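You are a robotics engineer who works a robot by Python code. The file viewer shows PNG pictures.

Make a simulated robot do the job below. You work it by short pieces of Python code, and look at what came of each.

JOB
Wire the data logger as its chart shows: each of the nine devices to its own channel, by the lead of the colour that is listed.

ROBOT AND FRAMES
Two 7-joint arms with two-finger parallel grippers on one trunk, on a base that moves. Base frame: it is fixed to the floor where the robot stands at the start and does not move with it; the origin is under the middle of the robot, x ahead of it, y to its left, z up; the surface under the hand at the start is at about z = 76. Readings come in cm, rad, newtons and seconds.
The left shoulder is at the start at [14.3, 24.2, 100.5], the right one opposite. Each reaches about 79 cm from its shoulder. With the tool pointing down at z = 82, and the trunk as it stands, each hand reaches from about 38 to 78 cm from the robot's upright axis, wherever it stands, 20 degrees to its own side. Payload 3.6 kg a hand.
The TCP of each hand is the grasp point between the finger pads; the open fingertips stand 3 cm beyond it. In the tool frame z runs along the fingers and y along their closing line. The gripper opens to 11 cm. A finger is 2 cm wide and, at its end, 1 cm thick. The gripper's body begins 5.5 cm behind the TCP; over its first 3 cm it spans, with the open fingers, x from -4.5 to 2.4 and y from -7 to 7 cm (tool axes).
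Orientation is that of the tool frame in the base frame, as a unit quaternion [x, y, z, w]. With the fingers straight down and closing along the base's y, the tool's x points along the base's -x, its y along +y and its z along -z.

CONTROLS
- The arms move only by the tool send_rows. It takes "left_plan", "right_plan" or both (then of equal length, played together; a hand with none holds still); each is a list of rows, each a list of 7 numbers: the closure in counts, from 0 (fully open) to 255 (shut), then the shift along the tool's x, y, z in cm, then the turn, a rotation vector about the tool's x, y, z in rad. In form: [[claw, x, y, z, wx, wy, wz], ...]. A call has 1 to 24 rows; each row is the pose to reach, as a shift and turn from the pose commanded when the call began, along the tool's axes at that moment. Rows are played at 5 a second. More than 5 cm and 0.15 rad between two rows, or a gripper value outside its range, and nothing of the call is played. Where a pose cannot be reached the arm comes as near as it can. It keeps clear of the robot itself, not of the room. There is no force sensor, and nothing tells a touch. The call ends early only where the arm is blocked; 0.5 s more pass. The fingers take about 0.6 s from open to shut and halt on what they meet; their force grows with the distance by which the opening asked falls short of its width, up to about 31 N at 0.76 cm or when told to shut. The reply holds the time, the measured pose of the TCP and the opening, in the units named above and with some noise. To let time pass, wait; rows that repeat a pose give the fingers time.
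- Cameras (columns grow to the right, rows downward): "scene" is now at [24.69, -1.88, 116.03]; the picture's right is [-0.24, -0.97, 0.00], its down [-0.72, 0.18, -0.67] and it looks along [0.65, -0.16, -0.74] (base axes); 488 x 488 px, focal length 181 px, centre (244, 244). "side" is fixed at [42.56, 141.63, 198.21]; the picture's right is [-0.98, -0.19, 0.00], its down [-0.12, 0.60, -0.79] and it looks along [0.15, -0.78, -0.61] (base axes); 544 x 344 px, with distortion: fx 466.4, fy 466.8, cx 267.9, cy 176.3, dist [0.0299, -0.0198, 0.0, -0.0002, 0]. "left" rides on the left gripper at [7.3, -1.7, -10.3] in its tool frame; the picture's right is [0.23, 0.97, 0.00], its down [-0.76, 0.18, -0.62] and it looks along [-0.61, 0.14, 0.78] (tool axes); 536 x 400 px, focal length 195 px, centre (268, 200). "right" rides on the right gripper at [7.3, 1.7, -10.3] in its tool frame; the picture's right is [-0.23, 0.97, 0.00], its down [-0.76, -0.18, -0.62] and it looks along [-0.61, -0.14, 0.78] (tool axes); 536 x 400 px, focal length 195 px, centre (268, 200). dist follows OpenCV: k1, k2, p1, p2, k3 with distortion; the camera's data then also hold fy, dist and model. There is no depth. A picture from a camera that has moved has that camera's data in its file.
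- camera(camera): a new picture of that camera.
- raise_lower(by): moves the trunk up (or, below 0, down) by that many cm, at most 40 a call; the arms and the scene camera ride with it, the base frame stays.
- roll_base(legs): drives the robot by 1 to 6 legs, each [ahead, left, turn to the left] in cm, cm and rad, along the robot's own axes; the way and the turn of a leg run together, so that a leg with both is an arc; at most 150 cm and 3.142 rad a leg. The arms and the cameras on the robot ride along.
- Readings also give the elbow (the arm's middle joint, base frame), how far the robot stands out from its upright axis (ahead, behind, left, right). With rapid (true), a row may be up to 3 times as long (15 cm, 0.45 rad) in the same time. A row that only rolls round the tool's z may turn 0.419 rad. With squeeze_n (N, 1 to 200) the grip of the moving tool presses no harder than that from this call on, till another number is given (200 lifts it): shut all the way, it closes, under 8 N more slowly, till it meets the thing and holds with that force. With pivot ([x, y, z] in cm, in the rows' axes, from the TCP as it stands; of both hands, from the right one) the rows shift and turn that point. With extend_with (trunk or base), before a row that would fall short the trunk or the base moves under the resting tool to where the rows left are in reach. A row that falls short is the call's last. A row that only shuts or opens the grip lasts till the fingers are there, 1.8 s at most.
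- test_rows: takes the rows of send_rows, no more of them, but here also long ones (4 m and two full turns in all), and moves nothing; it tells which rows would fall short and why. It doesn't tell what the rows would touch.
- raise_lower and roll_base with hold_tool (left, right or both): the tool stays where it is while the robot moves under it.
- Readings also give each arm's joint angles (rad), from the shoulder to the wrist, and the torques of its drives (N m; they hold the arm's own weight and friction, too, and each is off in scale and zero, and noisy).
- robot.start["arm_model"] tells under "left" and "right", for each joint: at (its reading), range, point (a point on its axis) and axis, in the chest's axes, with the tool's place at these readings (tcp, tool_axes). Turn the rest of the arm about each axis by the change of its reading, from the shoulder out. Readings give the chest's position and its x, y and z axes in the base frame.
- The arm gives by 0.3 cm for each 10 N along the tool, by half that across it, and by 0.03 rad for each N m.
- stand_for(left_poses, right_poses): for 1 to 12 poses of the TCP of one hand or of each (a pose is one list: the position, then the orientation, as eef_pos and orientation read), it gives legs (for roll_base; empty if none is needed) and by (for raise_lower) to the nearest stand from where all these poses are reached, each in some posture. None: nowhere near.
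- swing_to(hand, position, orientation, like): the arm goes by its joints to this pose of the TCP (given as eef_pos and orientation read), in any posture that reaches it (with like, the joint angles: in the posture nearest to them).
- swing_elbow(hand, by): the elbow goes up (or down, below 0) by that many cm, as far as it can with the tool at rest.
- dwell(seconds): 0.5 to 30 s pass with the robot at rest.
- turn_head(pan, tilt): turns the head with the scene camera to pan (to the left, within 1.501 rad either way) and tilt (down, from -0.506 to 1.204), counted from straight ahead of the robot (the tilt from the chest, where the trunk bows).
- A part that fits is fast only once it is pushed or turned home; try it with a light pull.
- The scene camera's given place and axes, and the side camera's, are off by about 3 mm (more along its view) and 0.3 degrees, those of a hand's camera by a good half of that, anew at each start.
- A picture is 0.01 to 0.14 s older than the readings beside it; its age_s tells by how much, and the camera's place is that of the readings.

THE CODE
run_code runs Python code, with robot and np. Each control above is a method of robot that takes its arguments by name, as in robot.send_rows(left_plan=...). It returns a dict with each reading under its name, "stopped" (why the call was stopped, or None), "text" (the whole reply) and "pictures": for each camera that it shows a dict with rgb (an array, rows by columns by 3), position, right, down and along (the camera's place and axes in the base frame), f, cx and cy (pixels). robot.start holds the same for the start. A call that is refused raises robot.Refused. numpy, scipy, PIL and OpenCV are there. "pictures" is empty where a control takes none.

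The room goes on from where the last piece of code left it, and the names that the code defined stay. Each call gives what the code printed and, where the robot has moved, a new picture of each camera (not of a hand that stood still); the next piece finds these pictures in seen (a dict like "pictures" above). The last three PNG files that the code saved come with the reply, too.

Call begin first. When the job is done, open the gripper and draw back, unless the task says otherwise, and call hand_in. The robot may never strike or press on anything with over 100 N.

Request:
begin()

```text
The code runs in /workdir/runs/start0.
time: 0.0
left_eef_pos: [27.13, 21.88, 111.3]
left_orientation: [-0.001, 1.0, -0.001, -0.001]
left_finger_gap: 11.01
left_joint angles: [2.555, 0.862, -0.948, 2.211, -1.634, 2.737, -2.536]
left_joint torques: [6.23, -3.78, 2.01, -4.02, 0.06, 0.11, 0.07]
left_elbow: [31.06, 46.37, 115.16]
right_eef_pos: [34.54, -4.39, 103.63]
right_orientation: [0.0, 1.0, 0.0, -0.001]
right_finger_gap: 11.01
right_joint angles: [2.393, 0.326, -1.216, 2.068, -1.7, 2.194, -2.03]
right_joint torques: [10.68, 0.3, 4.96, -3.77, 0.33, -0.22, 0.0]
right_elbow: [41.24, -31.71, 115.01]
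trunk travel left (down, up): [-12.5, 63.8]
robot x, y, heading: [0.1, 0.07, 0.004]
stands out: [48.5, 27.0, 53.7, 38.0]
chest position: [12.43, 0.01, 101.47]
chest axes: [[0.9384, 0.0, -0.3456], [0.0, 1.0, -0.0001], [0.3456, 0.0001, 0.9384]]
head pan, tilt: [-0.243, 0.84]
at 0 s; pictures: scene, right, left, side
```

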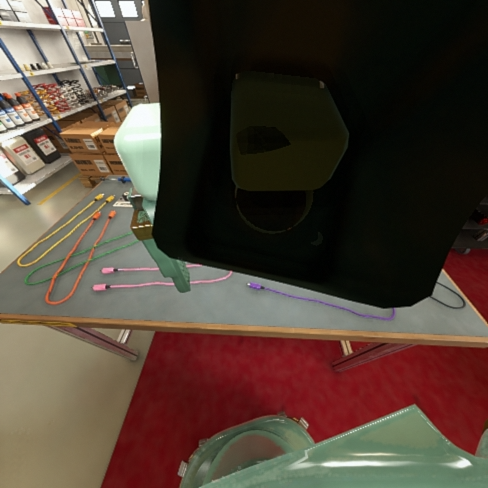

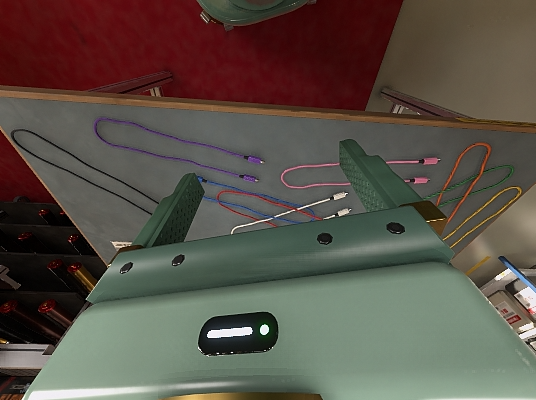

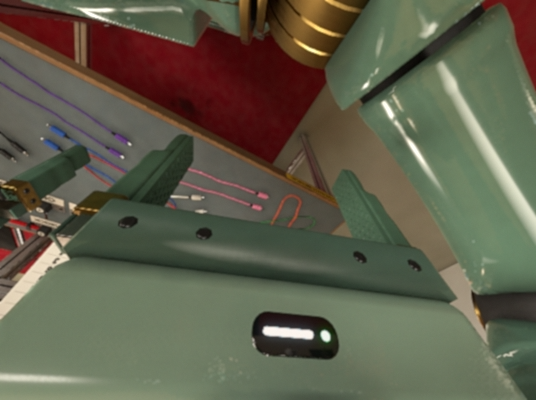

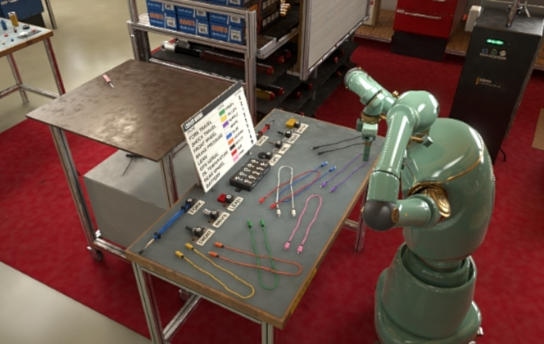

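```python
import os, time, json
from PIL import Image
print(os.getcwd(), os.listdir('.'))
s=robot.start
for k,v in s.items():
    if k not in('pictures','text'): print(k, v)
for k,v in s['pictures'].items():
    print(k,{a:b for a,b in v.items() if a!='rgb'})
im=Image.fromarray(s['pictures']['side']['rgb']).crop((110,70,400,330)).resize((1160,1040),Image.LANCZOS); im.save('a.png')
print([m for m in dir(robot) if not m.startswith('_')])
```

```text
/workdir/runs/start0 ['now.json', '.link', '.new', '.mark', '.shown', 'printed.txt', 'pics']
stopped None
time 0.0
left_eef_pos [27.13, 21.88, 111.3]
left_orientation [-0.001, 1.0, -0.001, -0.001]
left_finger_gap 11.01
left_joint angles [2.555, 0.862, -0.948, 2.211, -1.634, 2.737, -2.536]
left_joint torques [6.23, -3.78, 2.01, -4.02, 0.06, 0.11, 0.07]
left_elbow [31.06, 46.37, 115.16]
right_eef_pos [34.54, -4.39, 103.63]
right_orientation [0.0, 1.0, 0.0, -0.001]
right_finger_gap 11.01
right_joint angles [2.393, 0.326, -1.216, 2.068, -1.7, 2.194, -2.03]
right_joint torques [10.68, 0.3, 4.96, -3.77, 0.33, -0.22, 0.0]
right_elbow [41.24, -31.71, 115.01]
trunk travel left (down, up) [-12.5, 63.8]
robot x, y, heading [0.1, 0.07, 0.004]
stands out [48.5, 27.0, 53.7, 38.0]
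chest position [12.43, 0.01, 101.47]
chest axes [[0.9384, 0.0, -0.3456], [0.0, 1.0, -0.0001], [0.3456, 0.0001, 0.9384]]
head pan, tilt [-0.243, 0.84]
arm_model {'left': {'at': [2.55499, 0.86272, -0.94684, 2.21098, -1.6331, 2.73598, -2.53561], 'range': [[-1.15192, 2.96706], [-0.40143, 2.56563], [-2.56563, 2.56563], [0.03491, 2.51327], [-2.86234, 2.86234], [-2.86234, 2.86234], [-3.00197, 3.00197]], 'point': [[2.07, 17.36, -0.36], [2.07, 24.16, -0.36], [5.43, 31.27, 4.71], [12.86, 46.32, 18.99], [10.39, 39.09, 24.91], [3.89, 21.92, 31.71], [5.79, 21.91, 26.55]], 'axis': [[0.0, -1.0, -0.0001], [-0.8332, -0.0001, 0.5529], [-0.3596, -0.7595, -0.542], [0.9216, -0.38, -0.079], [0.3318, 0.8771, -0.3473], [0.2902, 0.7131, 0.6382], [-0.345, 0.0018, 0.9386]], 'slides': [False, False, False, False, False, False, False], 'tcp': [10.44, 21.88, 13.88], 'tool_axes': [[-0.9386, -0.001, -0.345], [-0.0003, 1.0, -0.0021], [0.345, -0.0018, -0.9386]]}, 'right': {'at': [2.39215, 0.32707, -1.21632, 2.06822, -1.70047, 2.19405, -2.02912], 'range': [[-1.15192, 2.96706], [-0.40143, 2.56563], [-2.56563, 2.56563], [0.03491, 2.51327], [-2.86234, 2.86234], [-2.86234, 2.86234], [-3.00197, 3.00197]], 'point': [[2.07, -17.38, -0.37], [2.07, -24.18, -0.37], [8.1, -27.19, 6.12], [22.04, -31.62, 22.61], [20.39, -22.6, 25.67], [13.52, -4.31, 27.06], [15.42, -4.31, 21.89]], 'axis': [[0.0, -1.0, -0.0001], [0.7325, 0.0001, -0.6808], [0.6447, -0.3213, 0.6936], [-0.7628, -0.3287, 0.5568], [-0.3507, 0.9338, 0.0707], [-0.5565, 0.3825, -0.7376], [0.3452, 0.0, -0.9385]], 'slides': [False, False, False, False, False, False, False], 'tcp': [20.08, -4.31, 9.22], 'tool_axes': [[-0.9386, -0.0007, -0.3452], [-0.0007, 1.0, -0.0003], [0.3452, 0.0, -0.9385]]}}
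scene {'position': array([ 24.69,  -1.88, 116.03]), 'right': array([-2.408e-01, -9.706e-01,  2.000e-04]), 'down': array([-0.7223,  0.179 , -0.668 ]), 'along': array([ 0.6483, -0.161 , -0.7441]), 'f': 181.3, 'cx': 244.0, 'cy': 244.0, 'age_s': 0.021}
right {'position': array([ 27.23,  -2.64, 113.96]), 'right': array([2.257e-01, 9.742e-01, 1.000e-04]), 'down': array([ 0.7625, -0.1767,  0.6224]), 'along': array([ 0.6064, -0.1405, -0.7827]), 'f': 195.1, 'cx': 268.0, 'cy': 200.0, 'age_s': 0.027}
left {'position': array([ 20.04,  20.24, 121.68]), 'right': array([-0.228 ,  0.9737, -0.0026]), 'down': array([0.7621, 0.18  , 0.622 ]), 'along': array([ 0.606 ,  0.1398, -0.783 ]), 'f': 195.1, 'cx': 268.0, 'cy': 200.0, 'age_s': 0.037}
side {'position': array([ 42.56, 141.63, 198.21]), 'right': array([-0.9817, -0.1902,  0.    ]), 'down': array([-0.116 ,  0.5986, -0.7926]), 'along': array([ 0.1508, -0.7782, -0.6097]), 'f': 466.4, 'cx': 267.9, 'cy': 176.3, 'fy': 466.8, 'dist': array([ 0.0299, -0.0198,  0.    , -0.0002,  0.    ]), 'model': 'radial', 'age_s': 0.088}
['Refused', 'start']
at 0 s; pictures: a.png
```

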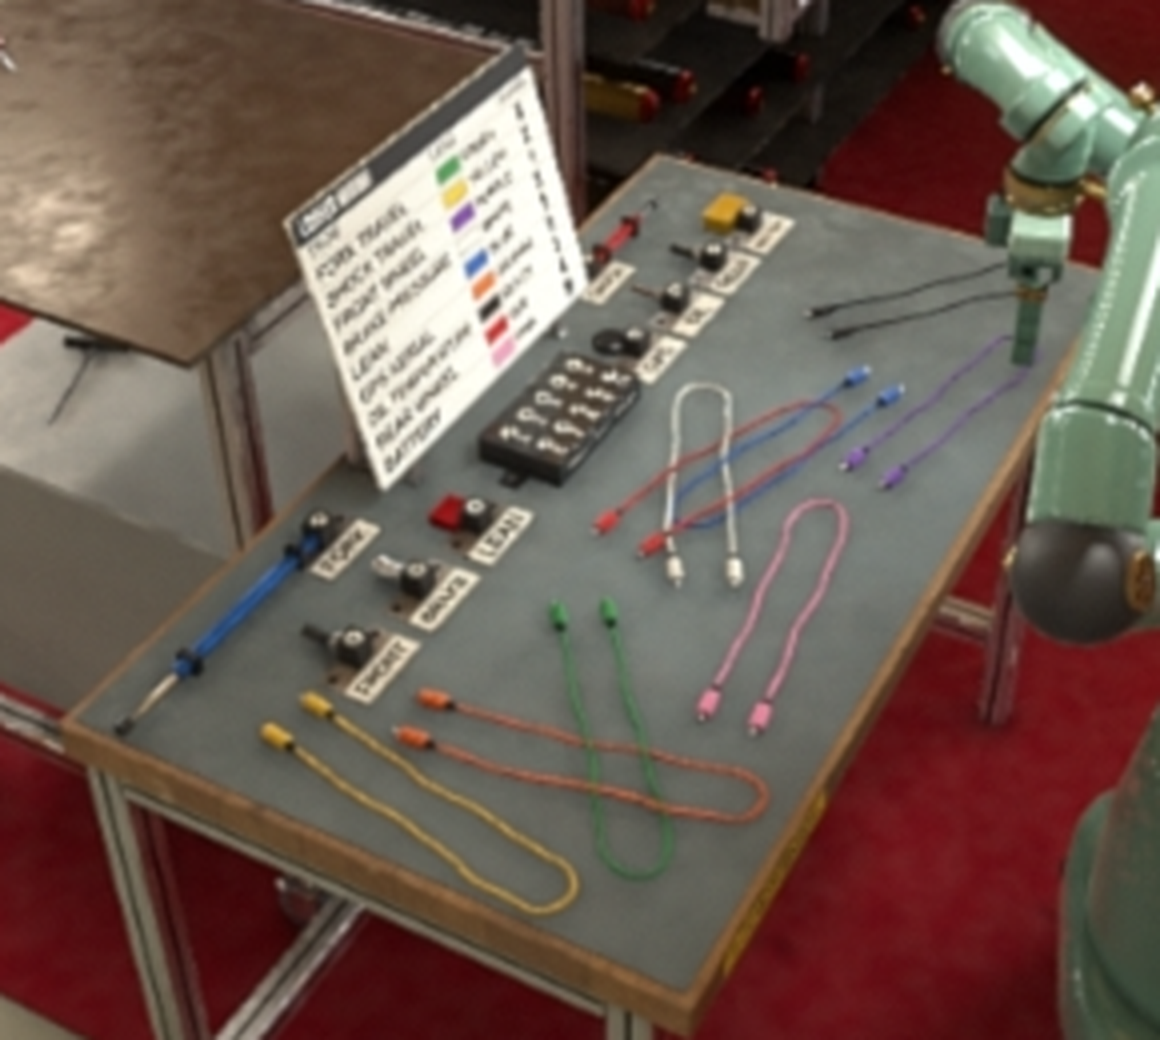

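```python
lib = r'''
import numpy as np, cv2, time, pickle
from PIL import Image, ImageDraw
from scipy.spatial.transform import Rotation as Rot
np.set_printoptions(precision=3, suppress=True, linewidth=160)
if 'S' not in globals():
    S={'last':robot.start,'grip':{'left':0,'right':0},'cmd':{}}
def upd(r):
    if 'left_eef_pos' in r: S['last']=r
    if r.get('stopped'): print('STOPPED:',r['stopped'])
    return r
def pose(h):
    r=S['last']; return np.array(r[h+'_eef_pos'],float), Rot.from_quat(r[h+'_orientation']).as_matrix()
def proj(c,P):
    P=np.atleast_2d(np.array(P,float))-c['position']
    x=P@c['right'];y=P@c['down'];z=P@c['along']
    x=x/z;y=y/z
    if 'dist' in c and c['dist'] is not None:
        k1,k2,p1,p2,k3=c['dist']; r2=x*x+y*y; k=1+k1*r2+k2*r2*r2+k3*r2**3
        x,y=x*k+2*p1*x*y+p2*(r2+2*x*x), y*k+p1*(r2+2*y*y)+2*p2*x*y
    return np.stack([c['cx']+c['f']*x,c['cy']+c.get('fy',c['f'])*y],-1)
def ray(c,u,v):
    x=(u-c['cx'])/c['f'];y=(v-c['cy'])/c.get('fy',c['f'])
    if 'dist' in c and c['dist'] is not None:
        x,y=cv2.undistortPoints(np.array([[[x,y]]],float),np.eye(3),np.array(c['dist'])).ravel()
    d=c['along']+x*c['right']+y*c['down']; return d/np.linalg.norm(d)
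def onz(c,u,v,z):
    d=ray(c,u,v); return c['position']+d*(z-c['position'][2])/d[2]
def tri(obs):
    A=np.zeros((3,3));b=np.zeros(3)
    for c,u,v in obs:
        d=ray(c,u,v);M=np.eye(3)-np.outer(d,d);A+=M;b+=M@c['position']
    P=np.linalg.solve(A,b)
    return P,[ (proj(c,P)[0]-[u,v]).round(1) for c,u,v in obs]
def crop(c,box,k,name,rot=False):
    im=Image.fromarray(c['rgb']).crop(box); im=im.resize((int(im.width*k),int(im.height*k)),Image.BICUBIC)
    if rot: im=im.rotate(180)
    im.save(name); return im
def ortho(c,x0,x1,y0,y1,z,k=10,name=None,grid=5):
    # top view: up = +x, left = +y
    xs=x1-(np.arange(int((x1-x0)*k))+.5)/k; ys=y1-(np.arange(int((y1-y0)*k))+.5)/k
    X,Y=np.meshgrid(xs,ys,indexing='ij'); P=np.stack([X,Y,0*X+z],-1).reshape(-1,3)
    uv=proj(c,P); uv[(P-c['position'])@c['along']<0.1]=-100
    uv=uv.reshape(X.shape+(2,)).astype(np.float32)-0.5
    im=Image.fromarray(cv2.remap(c['rgb'],uv[...,0],uv[...,1],cv2.INTER_CUBIC))
    if grid:
        d=ImageDraw.Draw(im)
        gx=np.arange(np.ceil(x0/grid)*grid,x1,grid); gy=np.arange(np.ceil(y0/grid)*grid,y1,grid)
        for x in gx:
            d.text((2,(x1-x)*k-5),'%g'%x,fill=(255,255,0))
            for y in gy:
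                u,v=(y1-y)*k,(x1-x)*k; d.line((u-2,v,u+2,v),fill=(0,255,255)); d.line((u,v-2,u,v+2),fill=(0,255,255))
        for y in gy: d.text(((y1-y)*k-6,2),'%g'%y,fill=(255,255,0))
    if name: im.save(name)
    return im
def cam(n):
    r=robot.camera(camera=n); upd(r); return r['pictures'][n]
RD=np.array([[-1,0,0],[0,1,0],[0,0,-1.]])
def Rz(a): return Rot.from_euler('z',a,degrees=True).as_matrix()
def Ry(a): return Rot.from_euler('y',a,degrees=True).as_matrix()
def Rx(a): return Rot.from_euler('x',a,degrees=True).as_matrix()
def quat(R): return Rot.from_matrix(R).as_quat().tolist()
'''
open('lib.py','w').write(lib); exec(lib)
r=upd(robot.send_rows(right_plan=[[0,0,-3*i,0,0,0,0] for i in range(1,9)]))
print(r['text'])
r=upd(robot.turn_head(pan=0,tilt=0.5)); print(r['text'])
```

```text
time: 2.8
left_eef_pos: [27.15, 21.7, 111.55]
left_orientation: [-0.001, 1.0, -0.001, -0.001]
left_finger_gap: 11.01
left_joint angles: [2.564, 0.86, -0.953, 2.203, -1.637, 2.744, -2.545]
left_joint torques: [6.27, -3.85, 2.06, -4.12, 0.07, 0.15, 0.08]
left_elbow: [31.15, 46.19, 115.11]
right_eef_pos: [34.72, -28.31, 103.42]
right_orientation: [-0.001, 1.0, 0.0, -0.001]
right_finger_gap: 11.01
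right_joint angles: [2.571, 1.21, -1.384, 2.302, -1.864, 2.573, -2.913]
right_joint torques: [7.04, -4.54, 4.03, -3.58, 0.3, -0.17, 0.09]
right_elbow: [24.77, -52.24, 108.97]
right joints allow a turn about the tool's z of: [5.934, 0.0]
trunk travel left (down, up): [-12.5, 63.8]
robot x, y, heading: [0.1, 0.07, 0.004]
stands out: [39.8, 27.0, 53.6, 58.9]
chest position: [12.43, -0.02, 101.47]
chest axes: [[0.9384, 0.0, -0.3456], [0.0, 1.0, 0.0002], [0.3456, -0.0002, 0.9384]]
head pan, tilt: [-0.243, 0.84]
time: 4.0
left_eef_pos: [27.15, 21.72, 111.55]
left_orientation: [-0.001, 1.0, -0.001, -0.001]
left_finger_gap: 11.01
left_joint angles: [2.564, 0.86, -0.953, 2.203, -1.637, 2.744, -2.545]
left_joint torques: [6.06, -3.93, 2.04, -4.13, 0.08, 0.12, 0.06]
left_elbow: [31.15, 46.19, 115.11]
right_eef_pos: [34.71, -28.3, 103.45]
right_orientation: [0.0, 1.0, 0.0, -0.001]
right_finger_gap: 11.01
right_joint angles: [2.573, 1.211, -1.384, 2.302, -1.864, 2.573, -2.915]
right_joint torques: [6.91, -5.15, 3.84, -3.89, 0.28, -0.14, 0.06]
right_elbow: [24.77, -52.24, 108.97]
trunk travel left (down, up): [-12.5, 63.8]
robot x, y, heading: [0.1, 0.07, 0.004]
stands out: [39.8, 27.0, 53.6, 58.9]
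chest position: [12.43, 0.0, 101.47]
chest axes: [[0.9384, 0.0, -0.3455], [0.0, 1.0, 0.0], [0.3455, 0.0, 0.9384]]
head pan, tilt: [-0.002, 0.497]
at 4 s; pictures: scene, right, side
```

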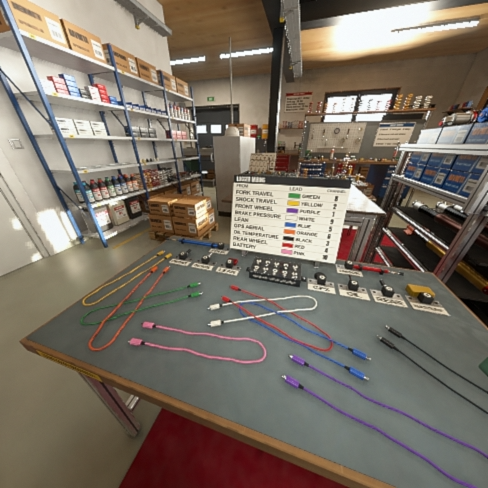

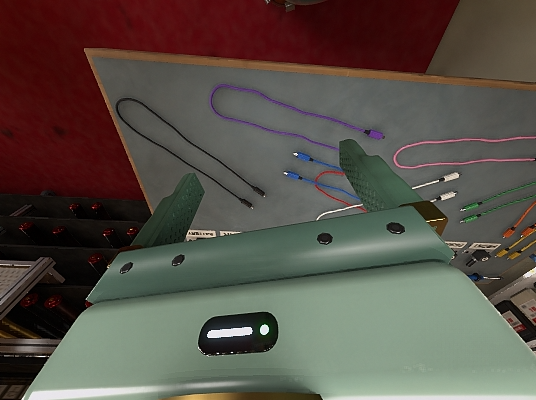

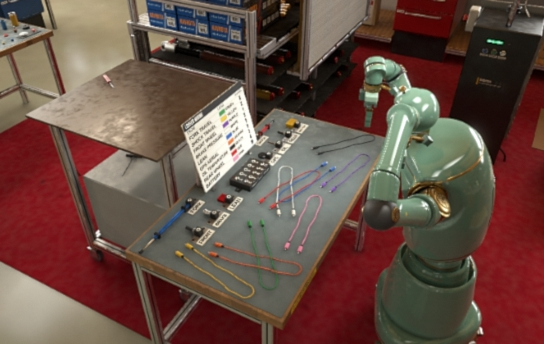

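```python
c=seen['scene']; sd=seen['side']
crop(c,(220,165,360,295),8,'a.png')
ortho(c,15,115,-80,80,76,k=8,name='b.png')
ortho(sd,15,115,-80,80,76,k=8,name='c.png')
S['side0']=sd;S['scene0']=c
print({a:b for a,b in c.items() if a!='rgb'})
```

```text
{'position': array([ 26.15,  -0.02, 118.95]), 'right': array([-0.002, -1.   ,  0.   ]), 'down': array([-0.478,  0.001, -0.878]), 'along': array([ 0.878, -0.002, -0.478]), 'f': 181.3, 'cx': 244.0, 'cy': 244.0, 'age_s': 0.025}
at 4 s; pictures: a.png, b.png, c.png
```

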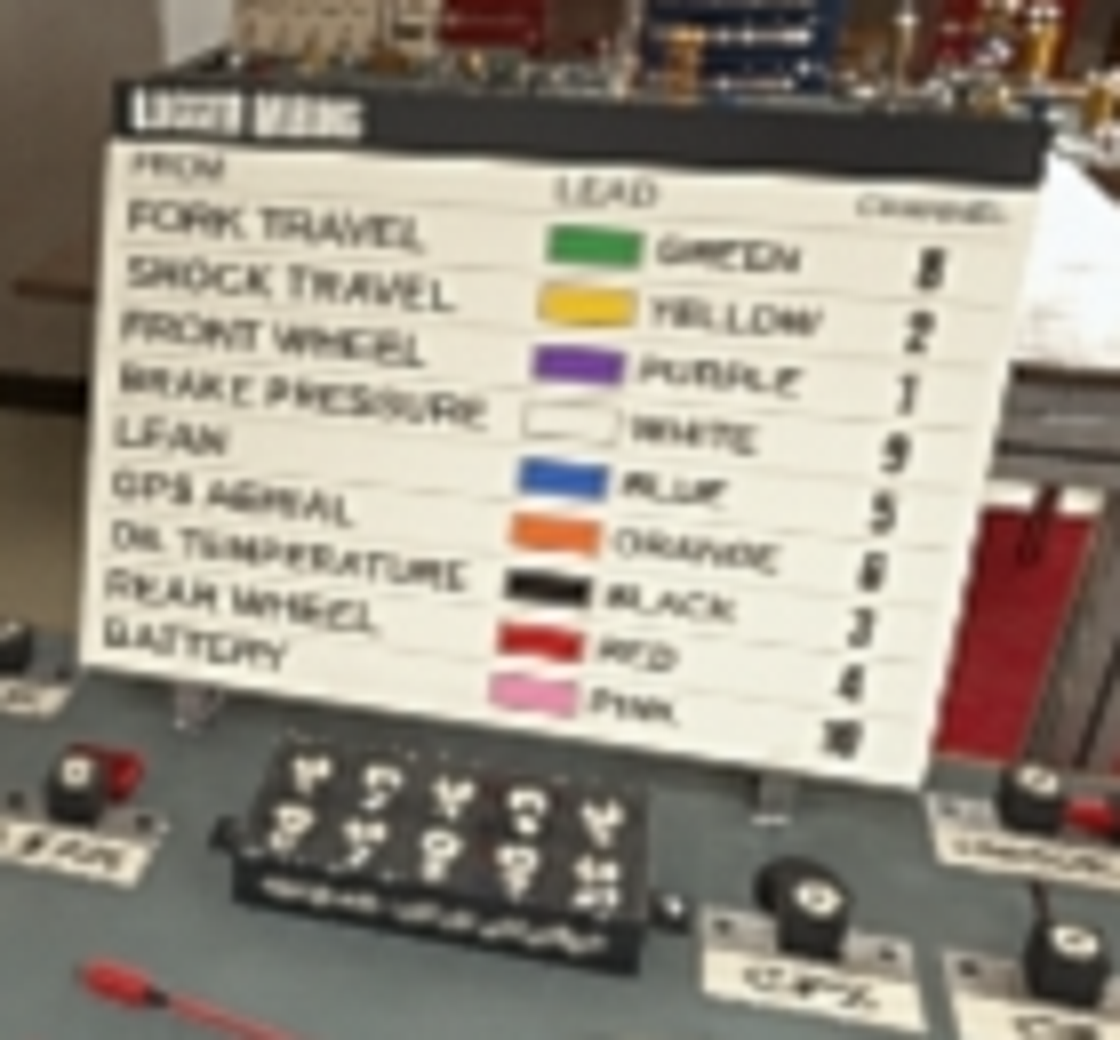

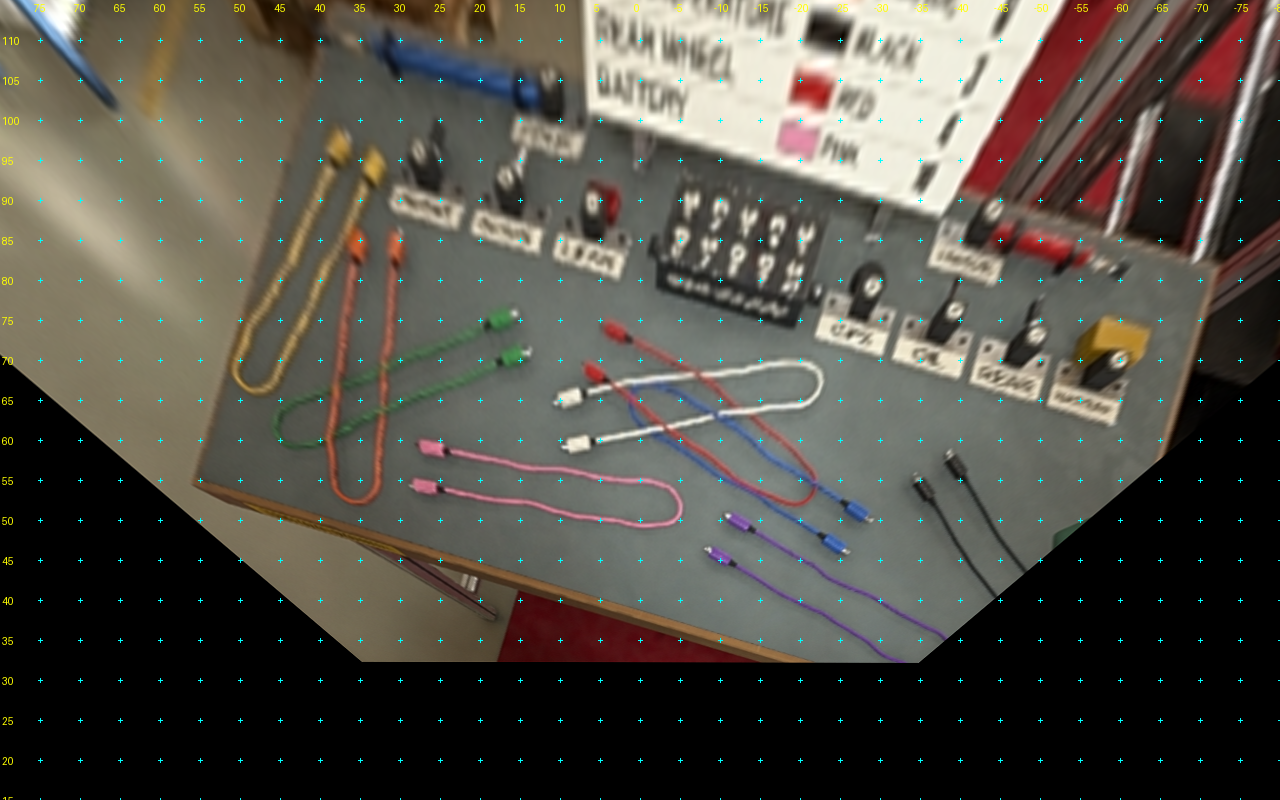

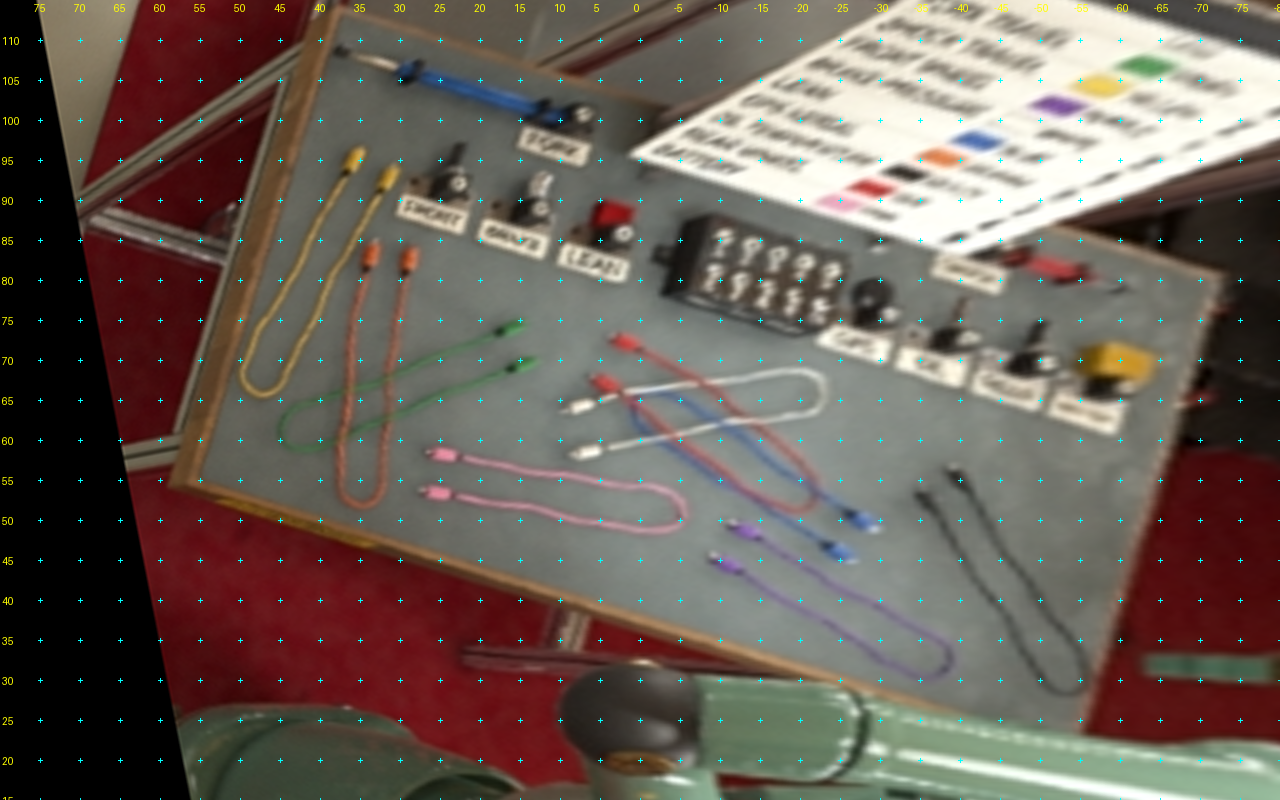

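```python
lib2 = r'''
from scipy.optimize import least_squares
AM=robot.start['arm_model']
def _rot(a,t):
    K=np.array([[0,-a[2],a[1]],[a[2],0,-a[0]],[-a[1],a[0],0]]); return np.eye(3)+np.sin(t)*K+(1-np.cos(t))*K@K
_AM={}
for h in AM:
    m=AM[h]; ax=np.array(m['axis']); ax/=np.linalg.norm(ax,axis=1)[:,None]
    U,_,V=np.linalg.svd(np.array(m['tool_axes']).T)
    _AM[h]=(np.array(m['at']),np.array(m['point']),ax,np.array(m['tcp']),U@V,np.array(m['range']))
def chest():
    r=S['last']; return np.array(r['chest position']),np.array(r['chest axes']).T
def fk(h,q,ch=None,full=False):
    at,pt,ax,tcp,R0,rg=_AM[h]; cp,cR=ch if ch is not None else chest()
    R=cR.copy();t=cp.copy();P=[];A=[]
    for i in range(7):
        P.append(R@pt[i]+t);A.append(R@ax[i])
        Ri=_rot(ax[i],q[i]-at[i]); t=t+R@(pt[i]-Ri@pt[i]); R=R@Ri
    if full: return R@tcp+t,R@R0,np.array(P),np.array(A)
    return R@tcp+t,R@R0
def ik(h,p,R,q0,ch=None,it=60,mg=0.05):
    rg=_AM[h][5]; q=np.array(q0,float); ch=ch if ch is not None else chest()
    for k in range(it):
        pp,RR,P,A=fk(h,q,ch,True)
        e=np.r_[p-pp,20*Rot.from_matrix(R@RR.T).as_rotvec()]
        if np.linalg.norm(e)<0.02: break
        J=np.vstack([np.cross(A,pp-P).T,20*A.T])
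        for _ in range(3):
            dq=J.T@np.linalg.solve(J@J.T+4*np.eye(6),e)
            bad=((q<=rg[:,0]+mg+1e-6)&(dq<0))|((q>=rg[:,1]-mg-1e-6)&(dq>0))
            if not bad.any(): break
            J[:,bad]=0
        dq*=min(1,0.4/max(1e-9,np.abs(dq).max()))
        q=np.clip(q+dq,rg[:,0]+mg,rg[:,1]-mg)
    return q,np.linalg.norm(e)
def joints(h): return np.array(S['last'][h+'_joint angles'])
def iks(h,p,R,n=30,ch=None):
    rg=_AM[h][5]; rs=np.random.RandomState(0); out=[]
    for i in range(n):
        q,e=ik(h,p,R,rs.uniform(rg[:,0],rg[:,1]) if i else joints(h),ch)
        if e<0.1:
            P=fk(h,q,ch,True)[2]; out.append((min((q-rg[:,0]).min(),(rg[:,1]-q).min()),q,P[3]))
    out.sort(key=lambda o:-o[0]); return out
'''
open('lib2.py','w').write(lib2); exec(lib2)
for h in('left','right'):
    print(fk(h,joints(h),full=True)[:3],pose(h))
crop(seen['side'],(300,0,544,344),3,'a.png')
r=upd(robot.turn_head(pan=-0.27,tilt=1.2))
```

```text
(array([ 26.998,  21.853, 111.108]), array([[-1.   , -0.001, -0.002],
       [-0.001,  1.   , -0.001],
       [ 0.002, -0.001, -1.   ]]), array([[ 14.248,  17.36 , 100.417],
       [ 14.248,  24.16 , 100.417],
       [ 19.136,  31.253, 104.069],
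       [ 30.992,  46.253, 115.027],
       [ 30.735,  39.034, 121.449],
       [ 27.03 ,  21.868, 130.102],
       [ 27.025,  21.865, 124.604]])) (array([ 27.15,  21.72, 111.55]), array([[-1.   , -0.002, -0.002],
       [-0.002,  1.   , -0.002],
       [ 0.002, -0.002, -1.   ]]))
(array([ 34.501, -28.305, 102.945]), array([[-1.   , -0.001, -0.   ],
       [-0.001,  1.   ,  0.001],
       [ 0.   ,  0.001, -1.   ]]), array([[ 14.245, -17.38 , 100.408],
       [ 14.245, -24.18 , 100.408],
       [ 16.863, -32.939, 102.4  ],
       [ 24.793, -52.38 , 109.111],
       [ 29.134, -45.601, 114.463],
       [ 34.505, -28.318, 121.952],
       [ 34.503, -28.313, 116.444]])) (array([ 34.71, -28.3 , 103.45]), array([[-1.   ,  0.   , -0.002],
       [ 0.   ,  1.   ,  0.   ],
       [ 0.002,  0.   , -1.   ]]))
at 5 s; pictures: scene, side, a.png
```

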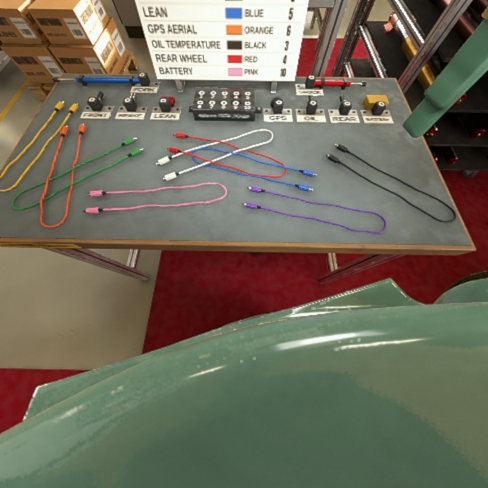

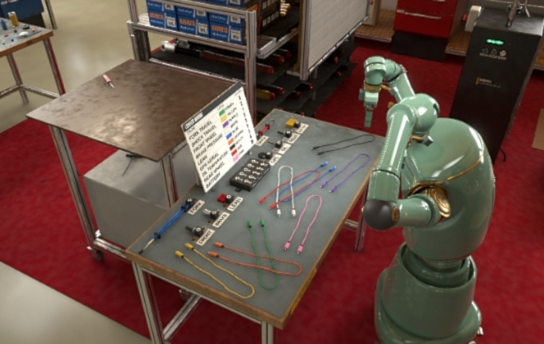

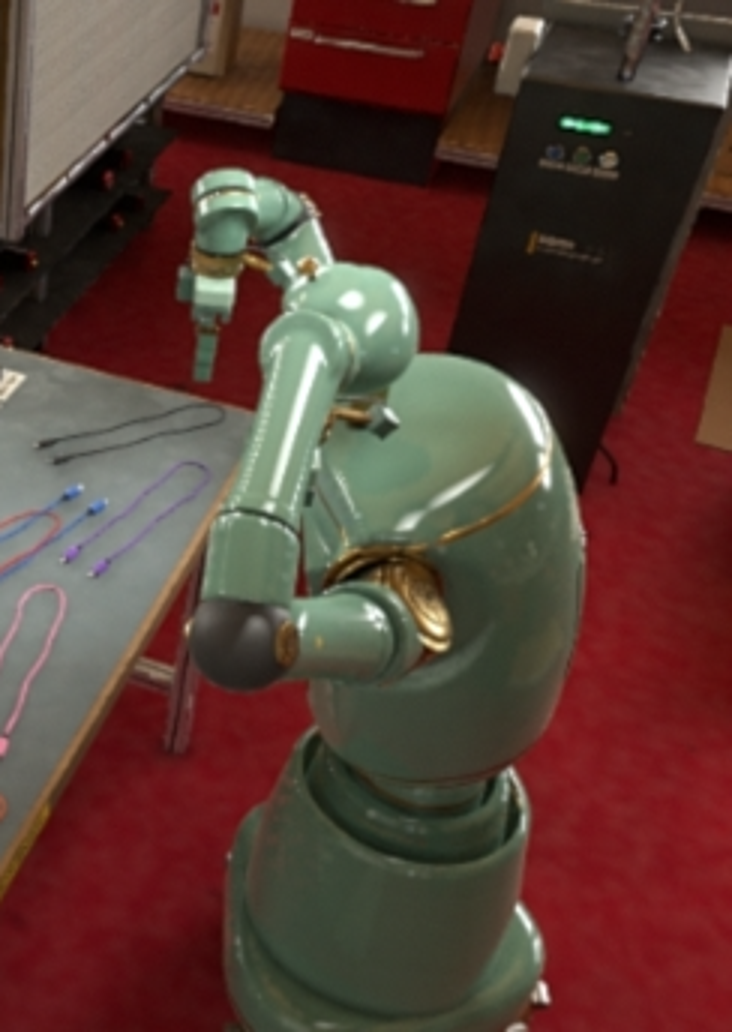

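```python
c=seen['scene']; S['scene1']=c
ortho(c,15,115,-80,80,76,k=8,name='b.png')
crop(c,(0,50,488,270),3,'a.png')
```

```text
at 5 s; pictures: b.png, a.png
```

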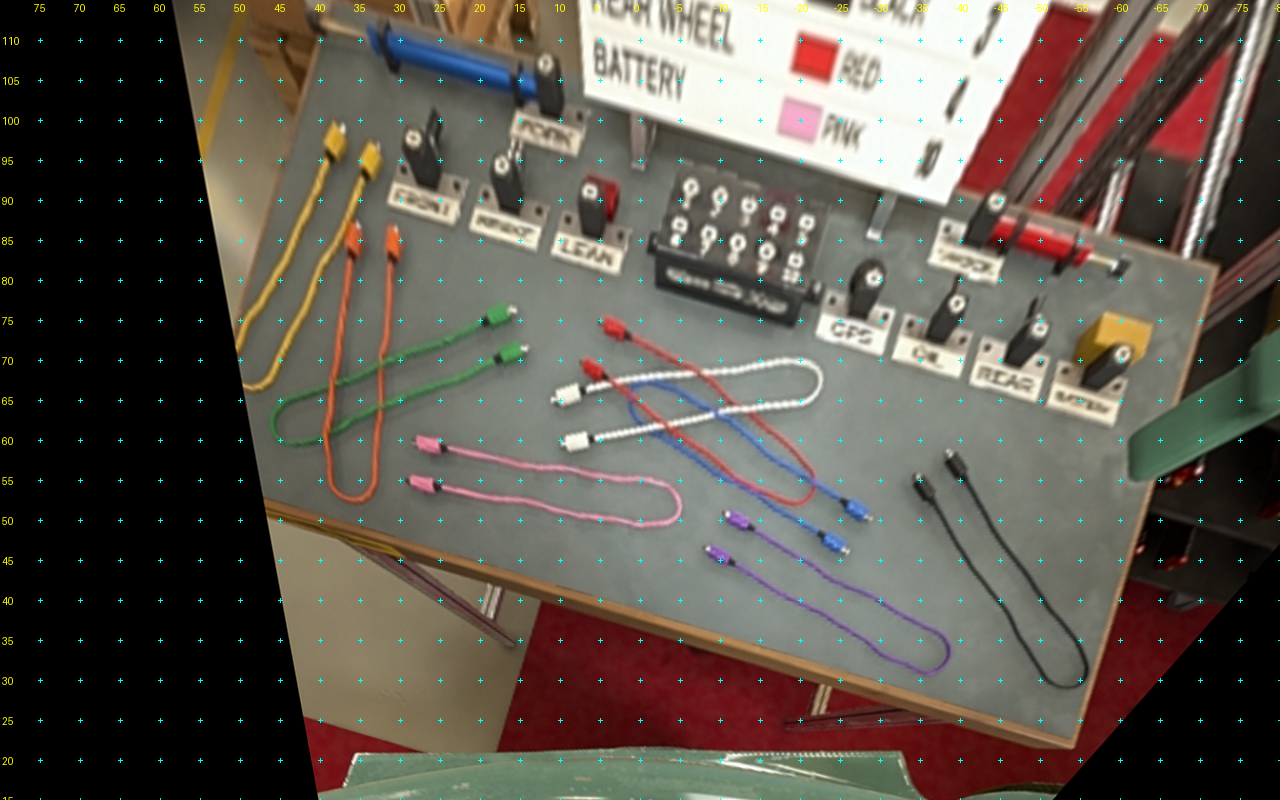

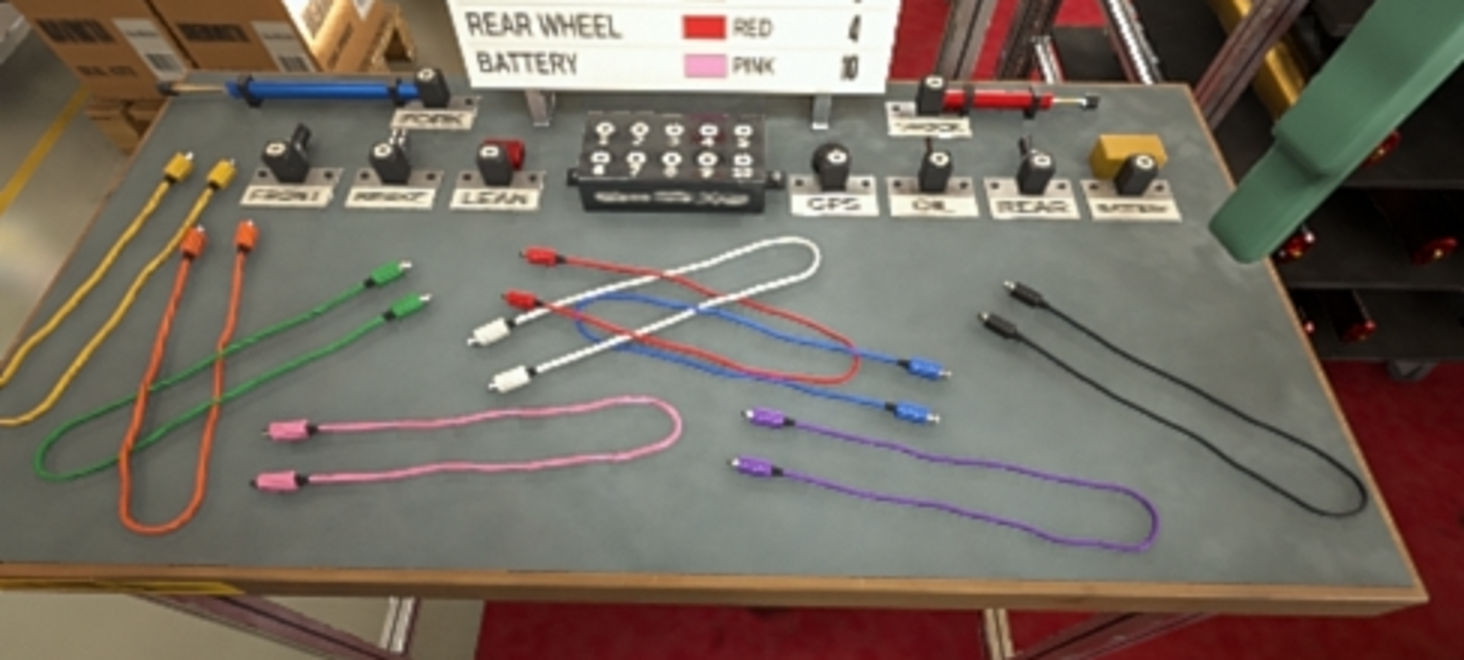

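```python
lib3 = r'''
TW=Rz(16.2); TO=np.array([0,-11.,0])
def toT(p): return TW@np.array(p,float)+TO
def toW(p): return TW.T@(np.array(p,float)-TO)
def pose(h,r=None):
    r=r or S['last']; return toT(r[h+'_eef_pos']), TW@Rot.from_quat(r[h+'_orientation']).as_matrix()
def chest():
    r=S['last']; return toT(r['chest position']),TW@np.array(r['chest axes']).T
def T(c):
    if c.get('T'): return c
    d=dict(c); d['T']=True; d['position']=toT(c['position'])
    M=TW@np.array([c['right'],c['down'],c['along']]).T; U,_,V=np.linalg.svd(M); M=U@V
    d['right'],d['down'],d['along']=M.T
    return d
def cam(n):
    r=robot.camera(camera=n); upd(r); c=T(r['pictures'][n]); c['name']=n
    if n in('left','right') : c['tool']=pose(n)
    return c
def ori(az,tilt,up):
    # tool leaning 'tilt' deg from straight down towards azimuth az; up: camera on the upper side
    R=Rz(az)@Ry(-tilt)@RD
    return R@Rz(180) if up else R
def st(hs=('left','right')):
    r=S['last']
    for h in hs:
        p,R=pose(h); print(h,'p',p.round(2),'z',R[:,2].round(3),'x',R[:,0].round(3),'gap',r[h+'_finger_gap'],'elb',toT(r[h+'_elbow']).round(0),'q',joints(h).round(2))
def base():
    b=S['last']['robot x, y, heading']; return toT([b[0],b[1],0])[:2], np.degrees(b[2])+16.2
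'''
open('lib3.py','w').write(lib3); exec(lib3)
r=upd(robot.turn_head(pan=0,tilt=0.8))
r=upd(robot.roll_base(legs=[[0,0,-0.287],[2,11,0]])); print(r['text']); st(); print(base())
r=robot.camera(camera='right'); print(r.keys())
```

```text
time: 9.4
left_eef_pos: [37.33, 23.07, 111.5]
left_orientation: [0.145, 0.989, 0.0, -0.001]
left_finger_gap: 11.01
left_joint angles: [2.564, 0.86, -0.953, 2.203, -1.637, 2.744, -2.545]
left_joint torques: [6.31, -3.74, 2.25, -4.12, 0.07, 0.1, 0.07]
left_elbow: [48.02, 45.34, 115.27]
right_eef_pos: [29.99, -27.07, 103.44]
right_orientation: [0.146, 0.989, 0.0, -0.001]
right_finger_gap: 11.01
right_joint angles: [2.573, 1.21, -1.384, 2.302, -1.864, 2.573, -2.915]
right_joint torques: [6.91, -4.79, 3.54, -3.79, 0.3, -0.24, 0.05]
right_elbow: [13.72, -47.47, 109.25]
trunk travel left (down, up): [-12.5, 63.8]
robot x, y, heading: [5.21, 9.86, -0.289]
stands out: [39.7, 30.1, 53.6, 59.0]
chest position: [17.01, 6.31, 101.42]
chest axes: [[0.8987, -0.2702, -0.3455], [0.288, 0.9576, 0.0003], [0.3308, -0.0997, 0.9384]]
head pan, tilt: [0.002, 0.801]
left p [ 29.41  21.57 111.5 ] z [-0.002 -0.    -1.   ] x [-1.     0.008  0.002] gap 11.01 elb [ 33.  46. 115.] q [ 2.56  0.86 -0.95  2.2  -1.64  2.74 -2.54]
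right p [ 36.35 -28.63 103.44] z [-0.002 -0.    -1.   ] x [-1.     0.01   0.002] gap 11.01 elb [ 26. -53. 109.] q [ 2.57  1.21 -1.38  2.3  -1.86  2.57 -2.92]
(array([ 2.252, -0.078]), np.float64(-0.3584802792807906))
dict_keys(['stopped', 'text', 'taken', 'pictures'])
at 9 s; pictures: scene, right, left, side
```

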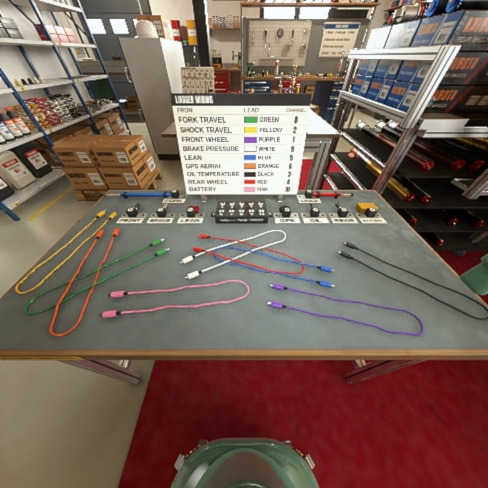

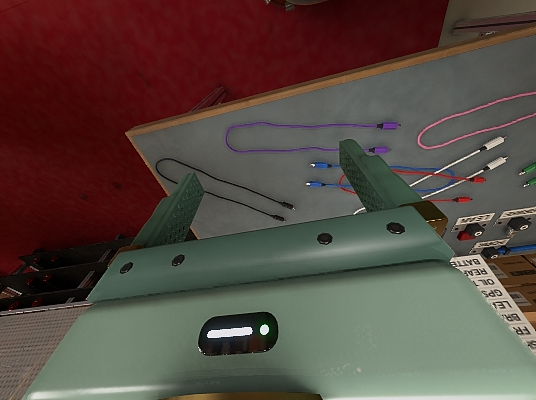

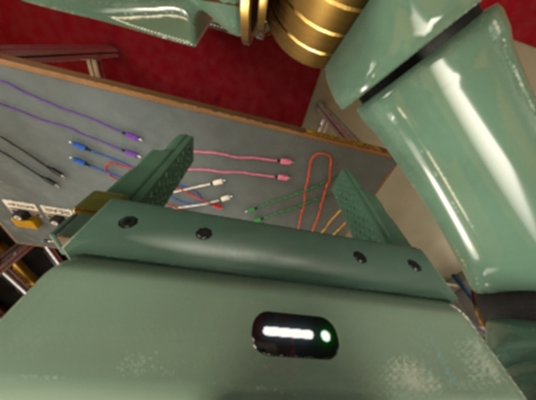

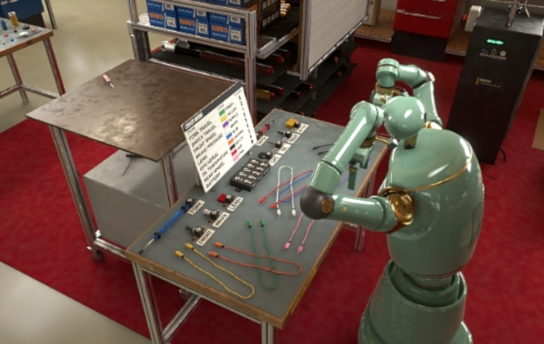

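```python
c=T(seen['scene']); S['scene2']=c
ortho(c,30,105,-62,62,76,k=10,name='b.png')
def show(h,p,R,n=30,k=4):
    o=iks(h,np.array(p,float),R,n)
    print(h,p,len(o))
    for m,q,e in o[:k]: print('   m %.2f'%m,q.round(2),'elb',e.round(0))
t=time.time()
show('right',[82,0,83],ori(0,45,False),k=8)
show('right',[82,0,83],ori(20,45,False),k=8)
show('right',[82,0,83],ori(20,45,True),k=4)
show('right',[50,-5,79],ori(90,45,True),k=8)
show('right',[65,-25,79],ori(45,45,True),k=8)
show('right',[82,-40,83],ori(0,45,False),k=8)
print(time.time()-t)
```

```text
right [82, 0, 83] 13
   m 0.23 [ 1.84 -0.08 -1.55  0.76 -2.63  1.22 -2.45] elb [ 47. -19.  98.]
   m 0.19 [ 1.83 -0.08 -1.51  0.76 -2.67  1.24 -2.47] elb [ 47. -19.  98.]
   m 0.19 [ 1.82 -0.08 -1.51  0.76 -2.67  1.24 -2.47] elb [ 47. -19.  97.]
   m 0.15 [ 1.52 -0.25 -0.6   0.76  0.44 -1.43  1.04] elb [ 45. -15.  91.]
   m 0.10 [ 1.49 -0.3  -0.47  0.76  0.32 -1.43  0.98] elb [ 44. -14.  90.]
   m 0.06 [ 1.77 -0.09 -1.38  0.76 -2.8   1.28 -2.54] elb [ 47. -19.  96.]
   m 0.06 [ 2.17 -0.24 -2.51  0.76 -1.59  0.77 -2.18] elb [ 46. -15. 105.]
   m 0.05 [ 1.77 -0.09 -1.37  0.76 -2.81  1.29 -2.54] elb [ 47. -19.  96.]
right [82, 0, 83] 13
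   m 0.34 [ 1.55 -0.06 -0.83  0.87  0.88 -1.28  0.71] elb [ 46. -21.  91.]
   m 0.33 [ 1.55 -0.07 -0.81  0.87  0.86 -1.29  0.7 ] elb [ 46. -20.  91.]
   m 0.23 [ 1.84  0.05 -1.55  0.87 -2.34  0.99 -2.77] elb [ 47. -23.  98.]
   m 0.19 [ 1.81  0.05 -1.47  0.87 -2.41  1.03 -2.81] elb [ 47. -23.  97.]
   m 0.19 [ 1.8   0.05 -1.46  0.87 -2.42  1.03 -2.81] elb [ 47. -23.  97.]
   m 0.16 [ 1.43 -0.24 -0.36  0.87  0.53 -1.37  0.49] elb [ 44. -16.  89.]
   m 0.13 [ 1.42 -0.27 -0.28  0.87  0.47 -1.38  0.46] elb [ 44. -15.  88.]
   m 0.06 [ 2.21 -0.13 -2.51  0.87 -1.26  0.47 -2.6 ] elb [ 46. -19. 107.]
right [82, 0, 83] 19
   m 0.45 [ 1.78  0.05 -1.42  0.87  1.25 -1.05 -2.27] elb [ 47. -23.  96.]
   m 0.41 [ 2.03  0.01 -2.01  0.87 -1.9   0.75  0.54] elb [ 47. -22. 103.]
   m 0.41 [ 1.65  0.01 -1.1   0.87  1.05 -1.19 -2.35] elb [ 47. -22.  93.]
   m 0.38 [ 2.09 -0.02 -2.14  0.87 -1.75  0.67  0.57] elb [ 47. -22. 104.]
right [50, -5, 79] 18
   m 0.43 [ 1.5   0.79 -1.34  2.09 -1.86  1.07 -0.71] elb [ 38. -45.  91.]
   m 0.42 [ 1.95  0.78 -1.88  2.09 -1.53  0.66 -0.64] elb [ 40. -45. 100.]
   m 0.42 [ 2.06  0.75 -2.    2.09 -1.42  0.56 -0.66] elb [ 41. -44. 102.]
   m 0.42 [ 1.18  0.68 -0.95  2.09 -2.1   1.4  -0.84] elb [ 36. -42.  84.]
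   m 0.42 [ 1.43  0.78 -1.26  2.09 -1.91  1.13 -0.73] elb [ 38. -45.  90.]
   m 0.42 [ 0.99  0.54 -0.7   2.09 -2.32  1.7  -1.  ] elb [ 34. -39.  79.]
   m 0.17 [ 0.82  0.29 -0.43  2.09 -2.69  2.12 -1.31] elb [ 32. -32.  74.]
   m 0.16 [ 2.37  0.56 -2.41  2.09 -0.58  0.24 -1.2 ] elb [ 42. -40. 110.]
right [65, -25, 79] 19
   m 0.69 [ 1.58  1.1  -1.38  1.82 -1.88  0.83 -0.33] elb [ 32. -51.  95.]
   m 0.69 [ 1.45  1.08 -1.22  1.82 -1.94  0.9  -0.36] elb [ 32. -51.  94.]
   m 0.69 [ 1.31  1.05 -1.04  1.83 -2.02  1.   -0.41] elb [ 31. -50.  91.]
   m 0.69 [ 1.09  0.95 -0.71  1.83 -2.17  1.2  -0.52] elb [ 31. -49.  87.]
   m 0.57 [ 2.05  1.07 -1.99  1.82 -1.64  0.55 -0.25] elb [ 33. -51. 101.]
   m 0.46 [ 2.13  1.05 -2.1   1.82 -1.59  0.49 -0.25] elb [ 34. -50. 103.]
   m 0.45 [ 0.91  0.75 -0.38  1.82 -2.41  1.49 -0.71] elb [ 31. -45.  82.]
   m 0.37 [-0.78  2.19  0.71  1.83 -1.32  0.3  -0.3 ] elb [ 35. -49. 107.]
right [82, -40, 83] 26
   m 1.02 [ 1.68  0.76 -1.24  1.05  1.38 -1.02  0.59] elb [ 40. -44.  95.]
   m 1.02 [ 1.57  0.72 -0.99  1.05  1.29 -1.12  0.56] elb [ 40. -43.  93.]
   m 1.02 [ 1.48  0.67 -0.77  1.05  1.2  -1.22  0.52] elb [ 40. -42.  91.]
   m 0.79 [ 1.33  0.39 -0.13  1.05  0.86 -1.46  0.33] elb [ 42. -36.  86.]
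   m 0.24 [1.39 0.06 0.48 1.05 2.63 1.55 2.21] elb [ 44. -28.  87.]
   m 0.19 [ 1.74 -0.21  1.35  1.05  2.06  1.32  1.82] elb [ 47. -21.  95.]
   m 0.18 [ 1.77 -0.22  1.41  1.05 -0.39 -1.29 -0.61] elb [ 47. -21.  96.]
   m 0.14 [ 2.13  0.72 -2.16  1.05 -1.66  0.6  -2.86] elb [ 41. -43. 104.]
1.4644215106964111
at 9 s; pictures: b.png
```

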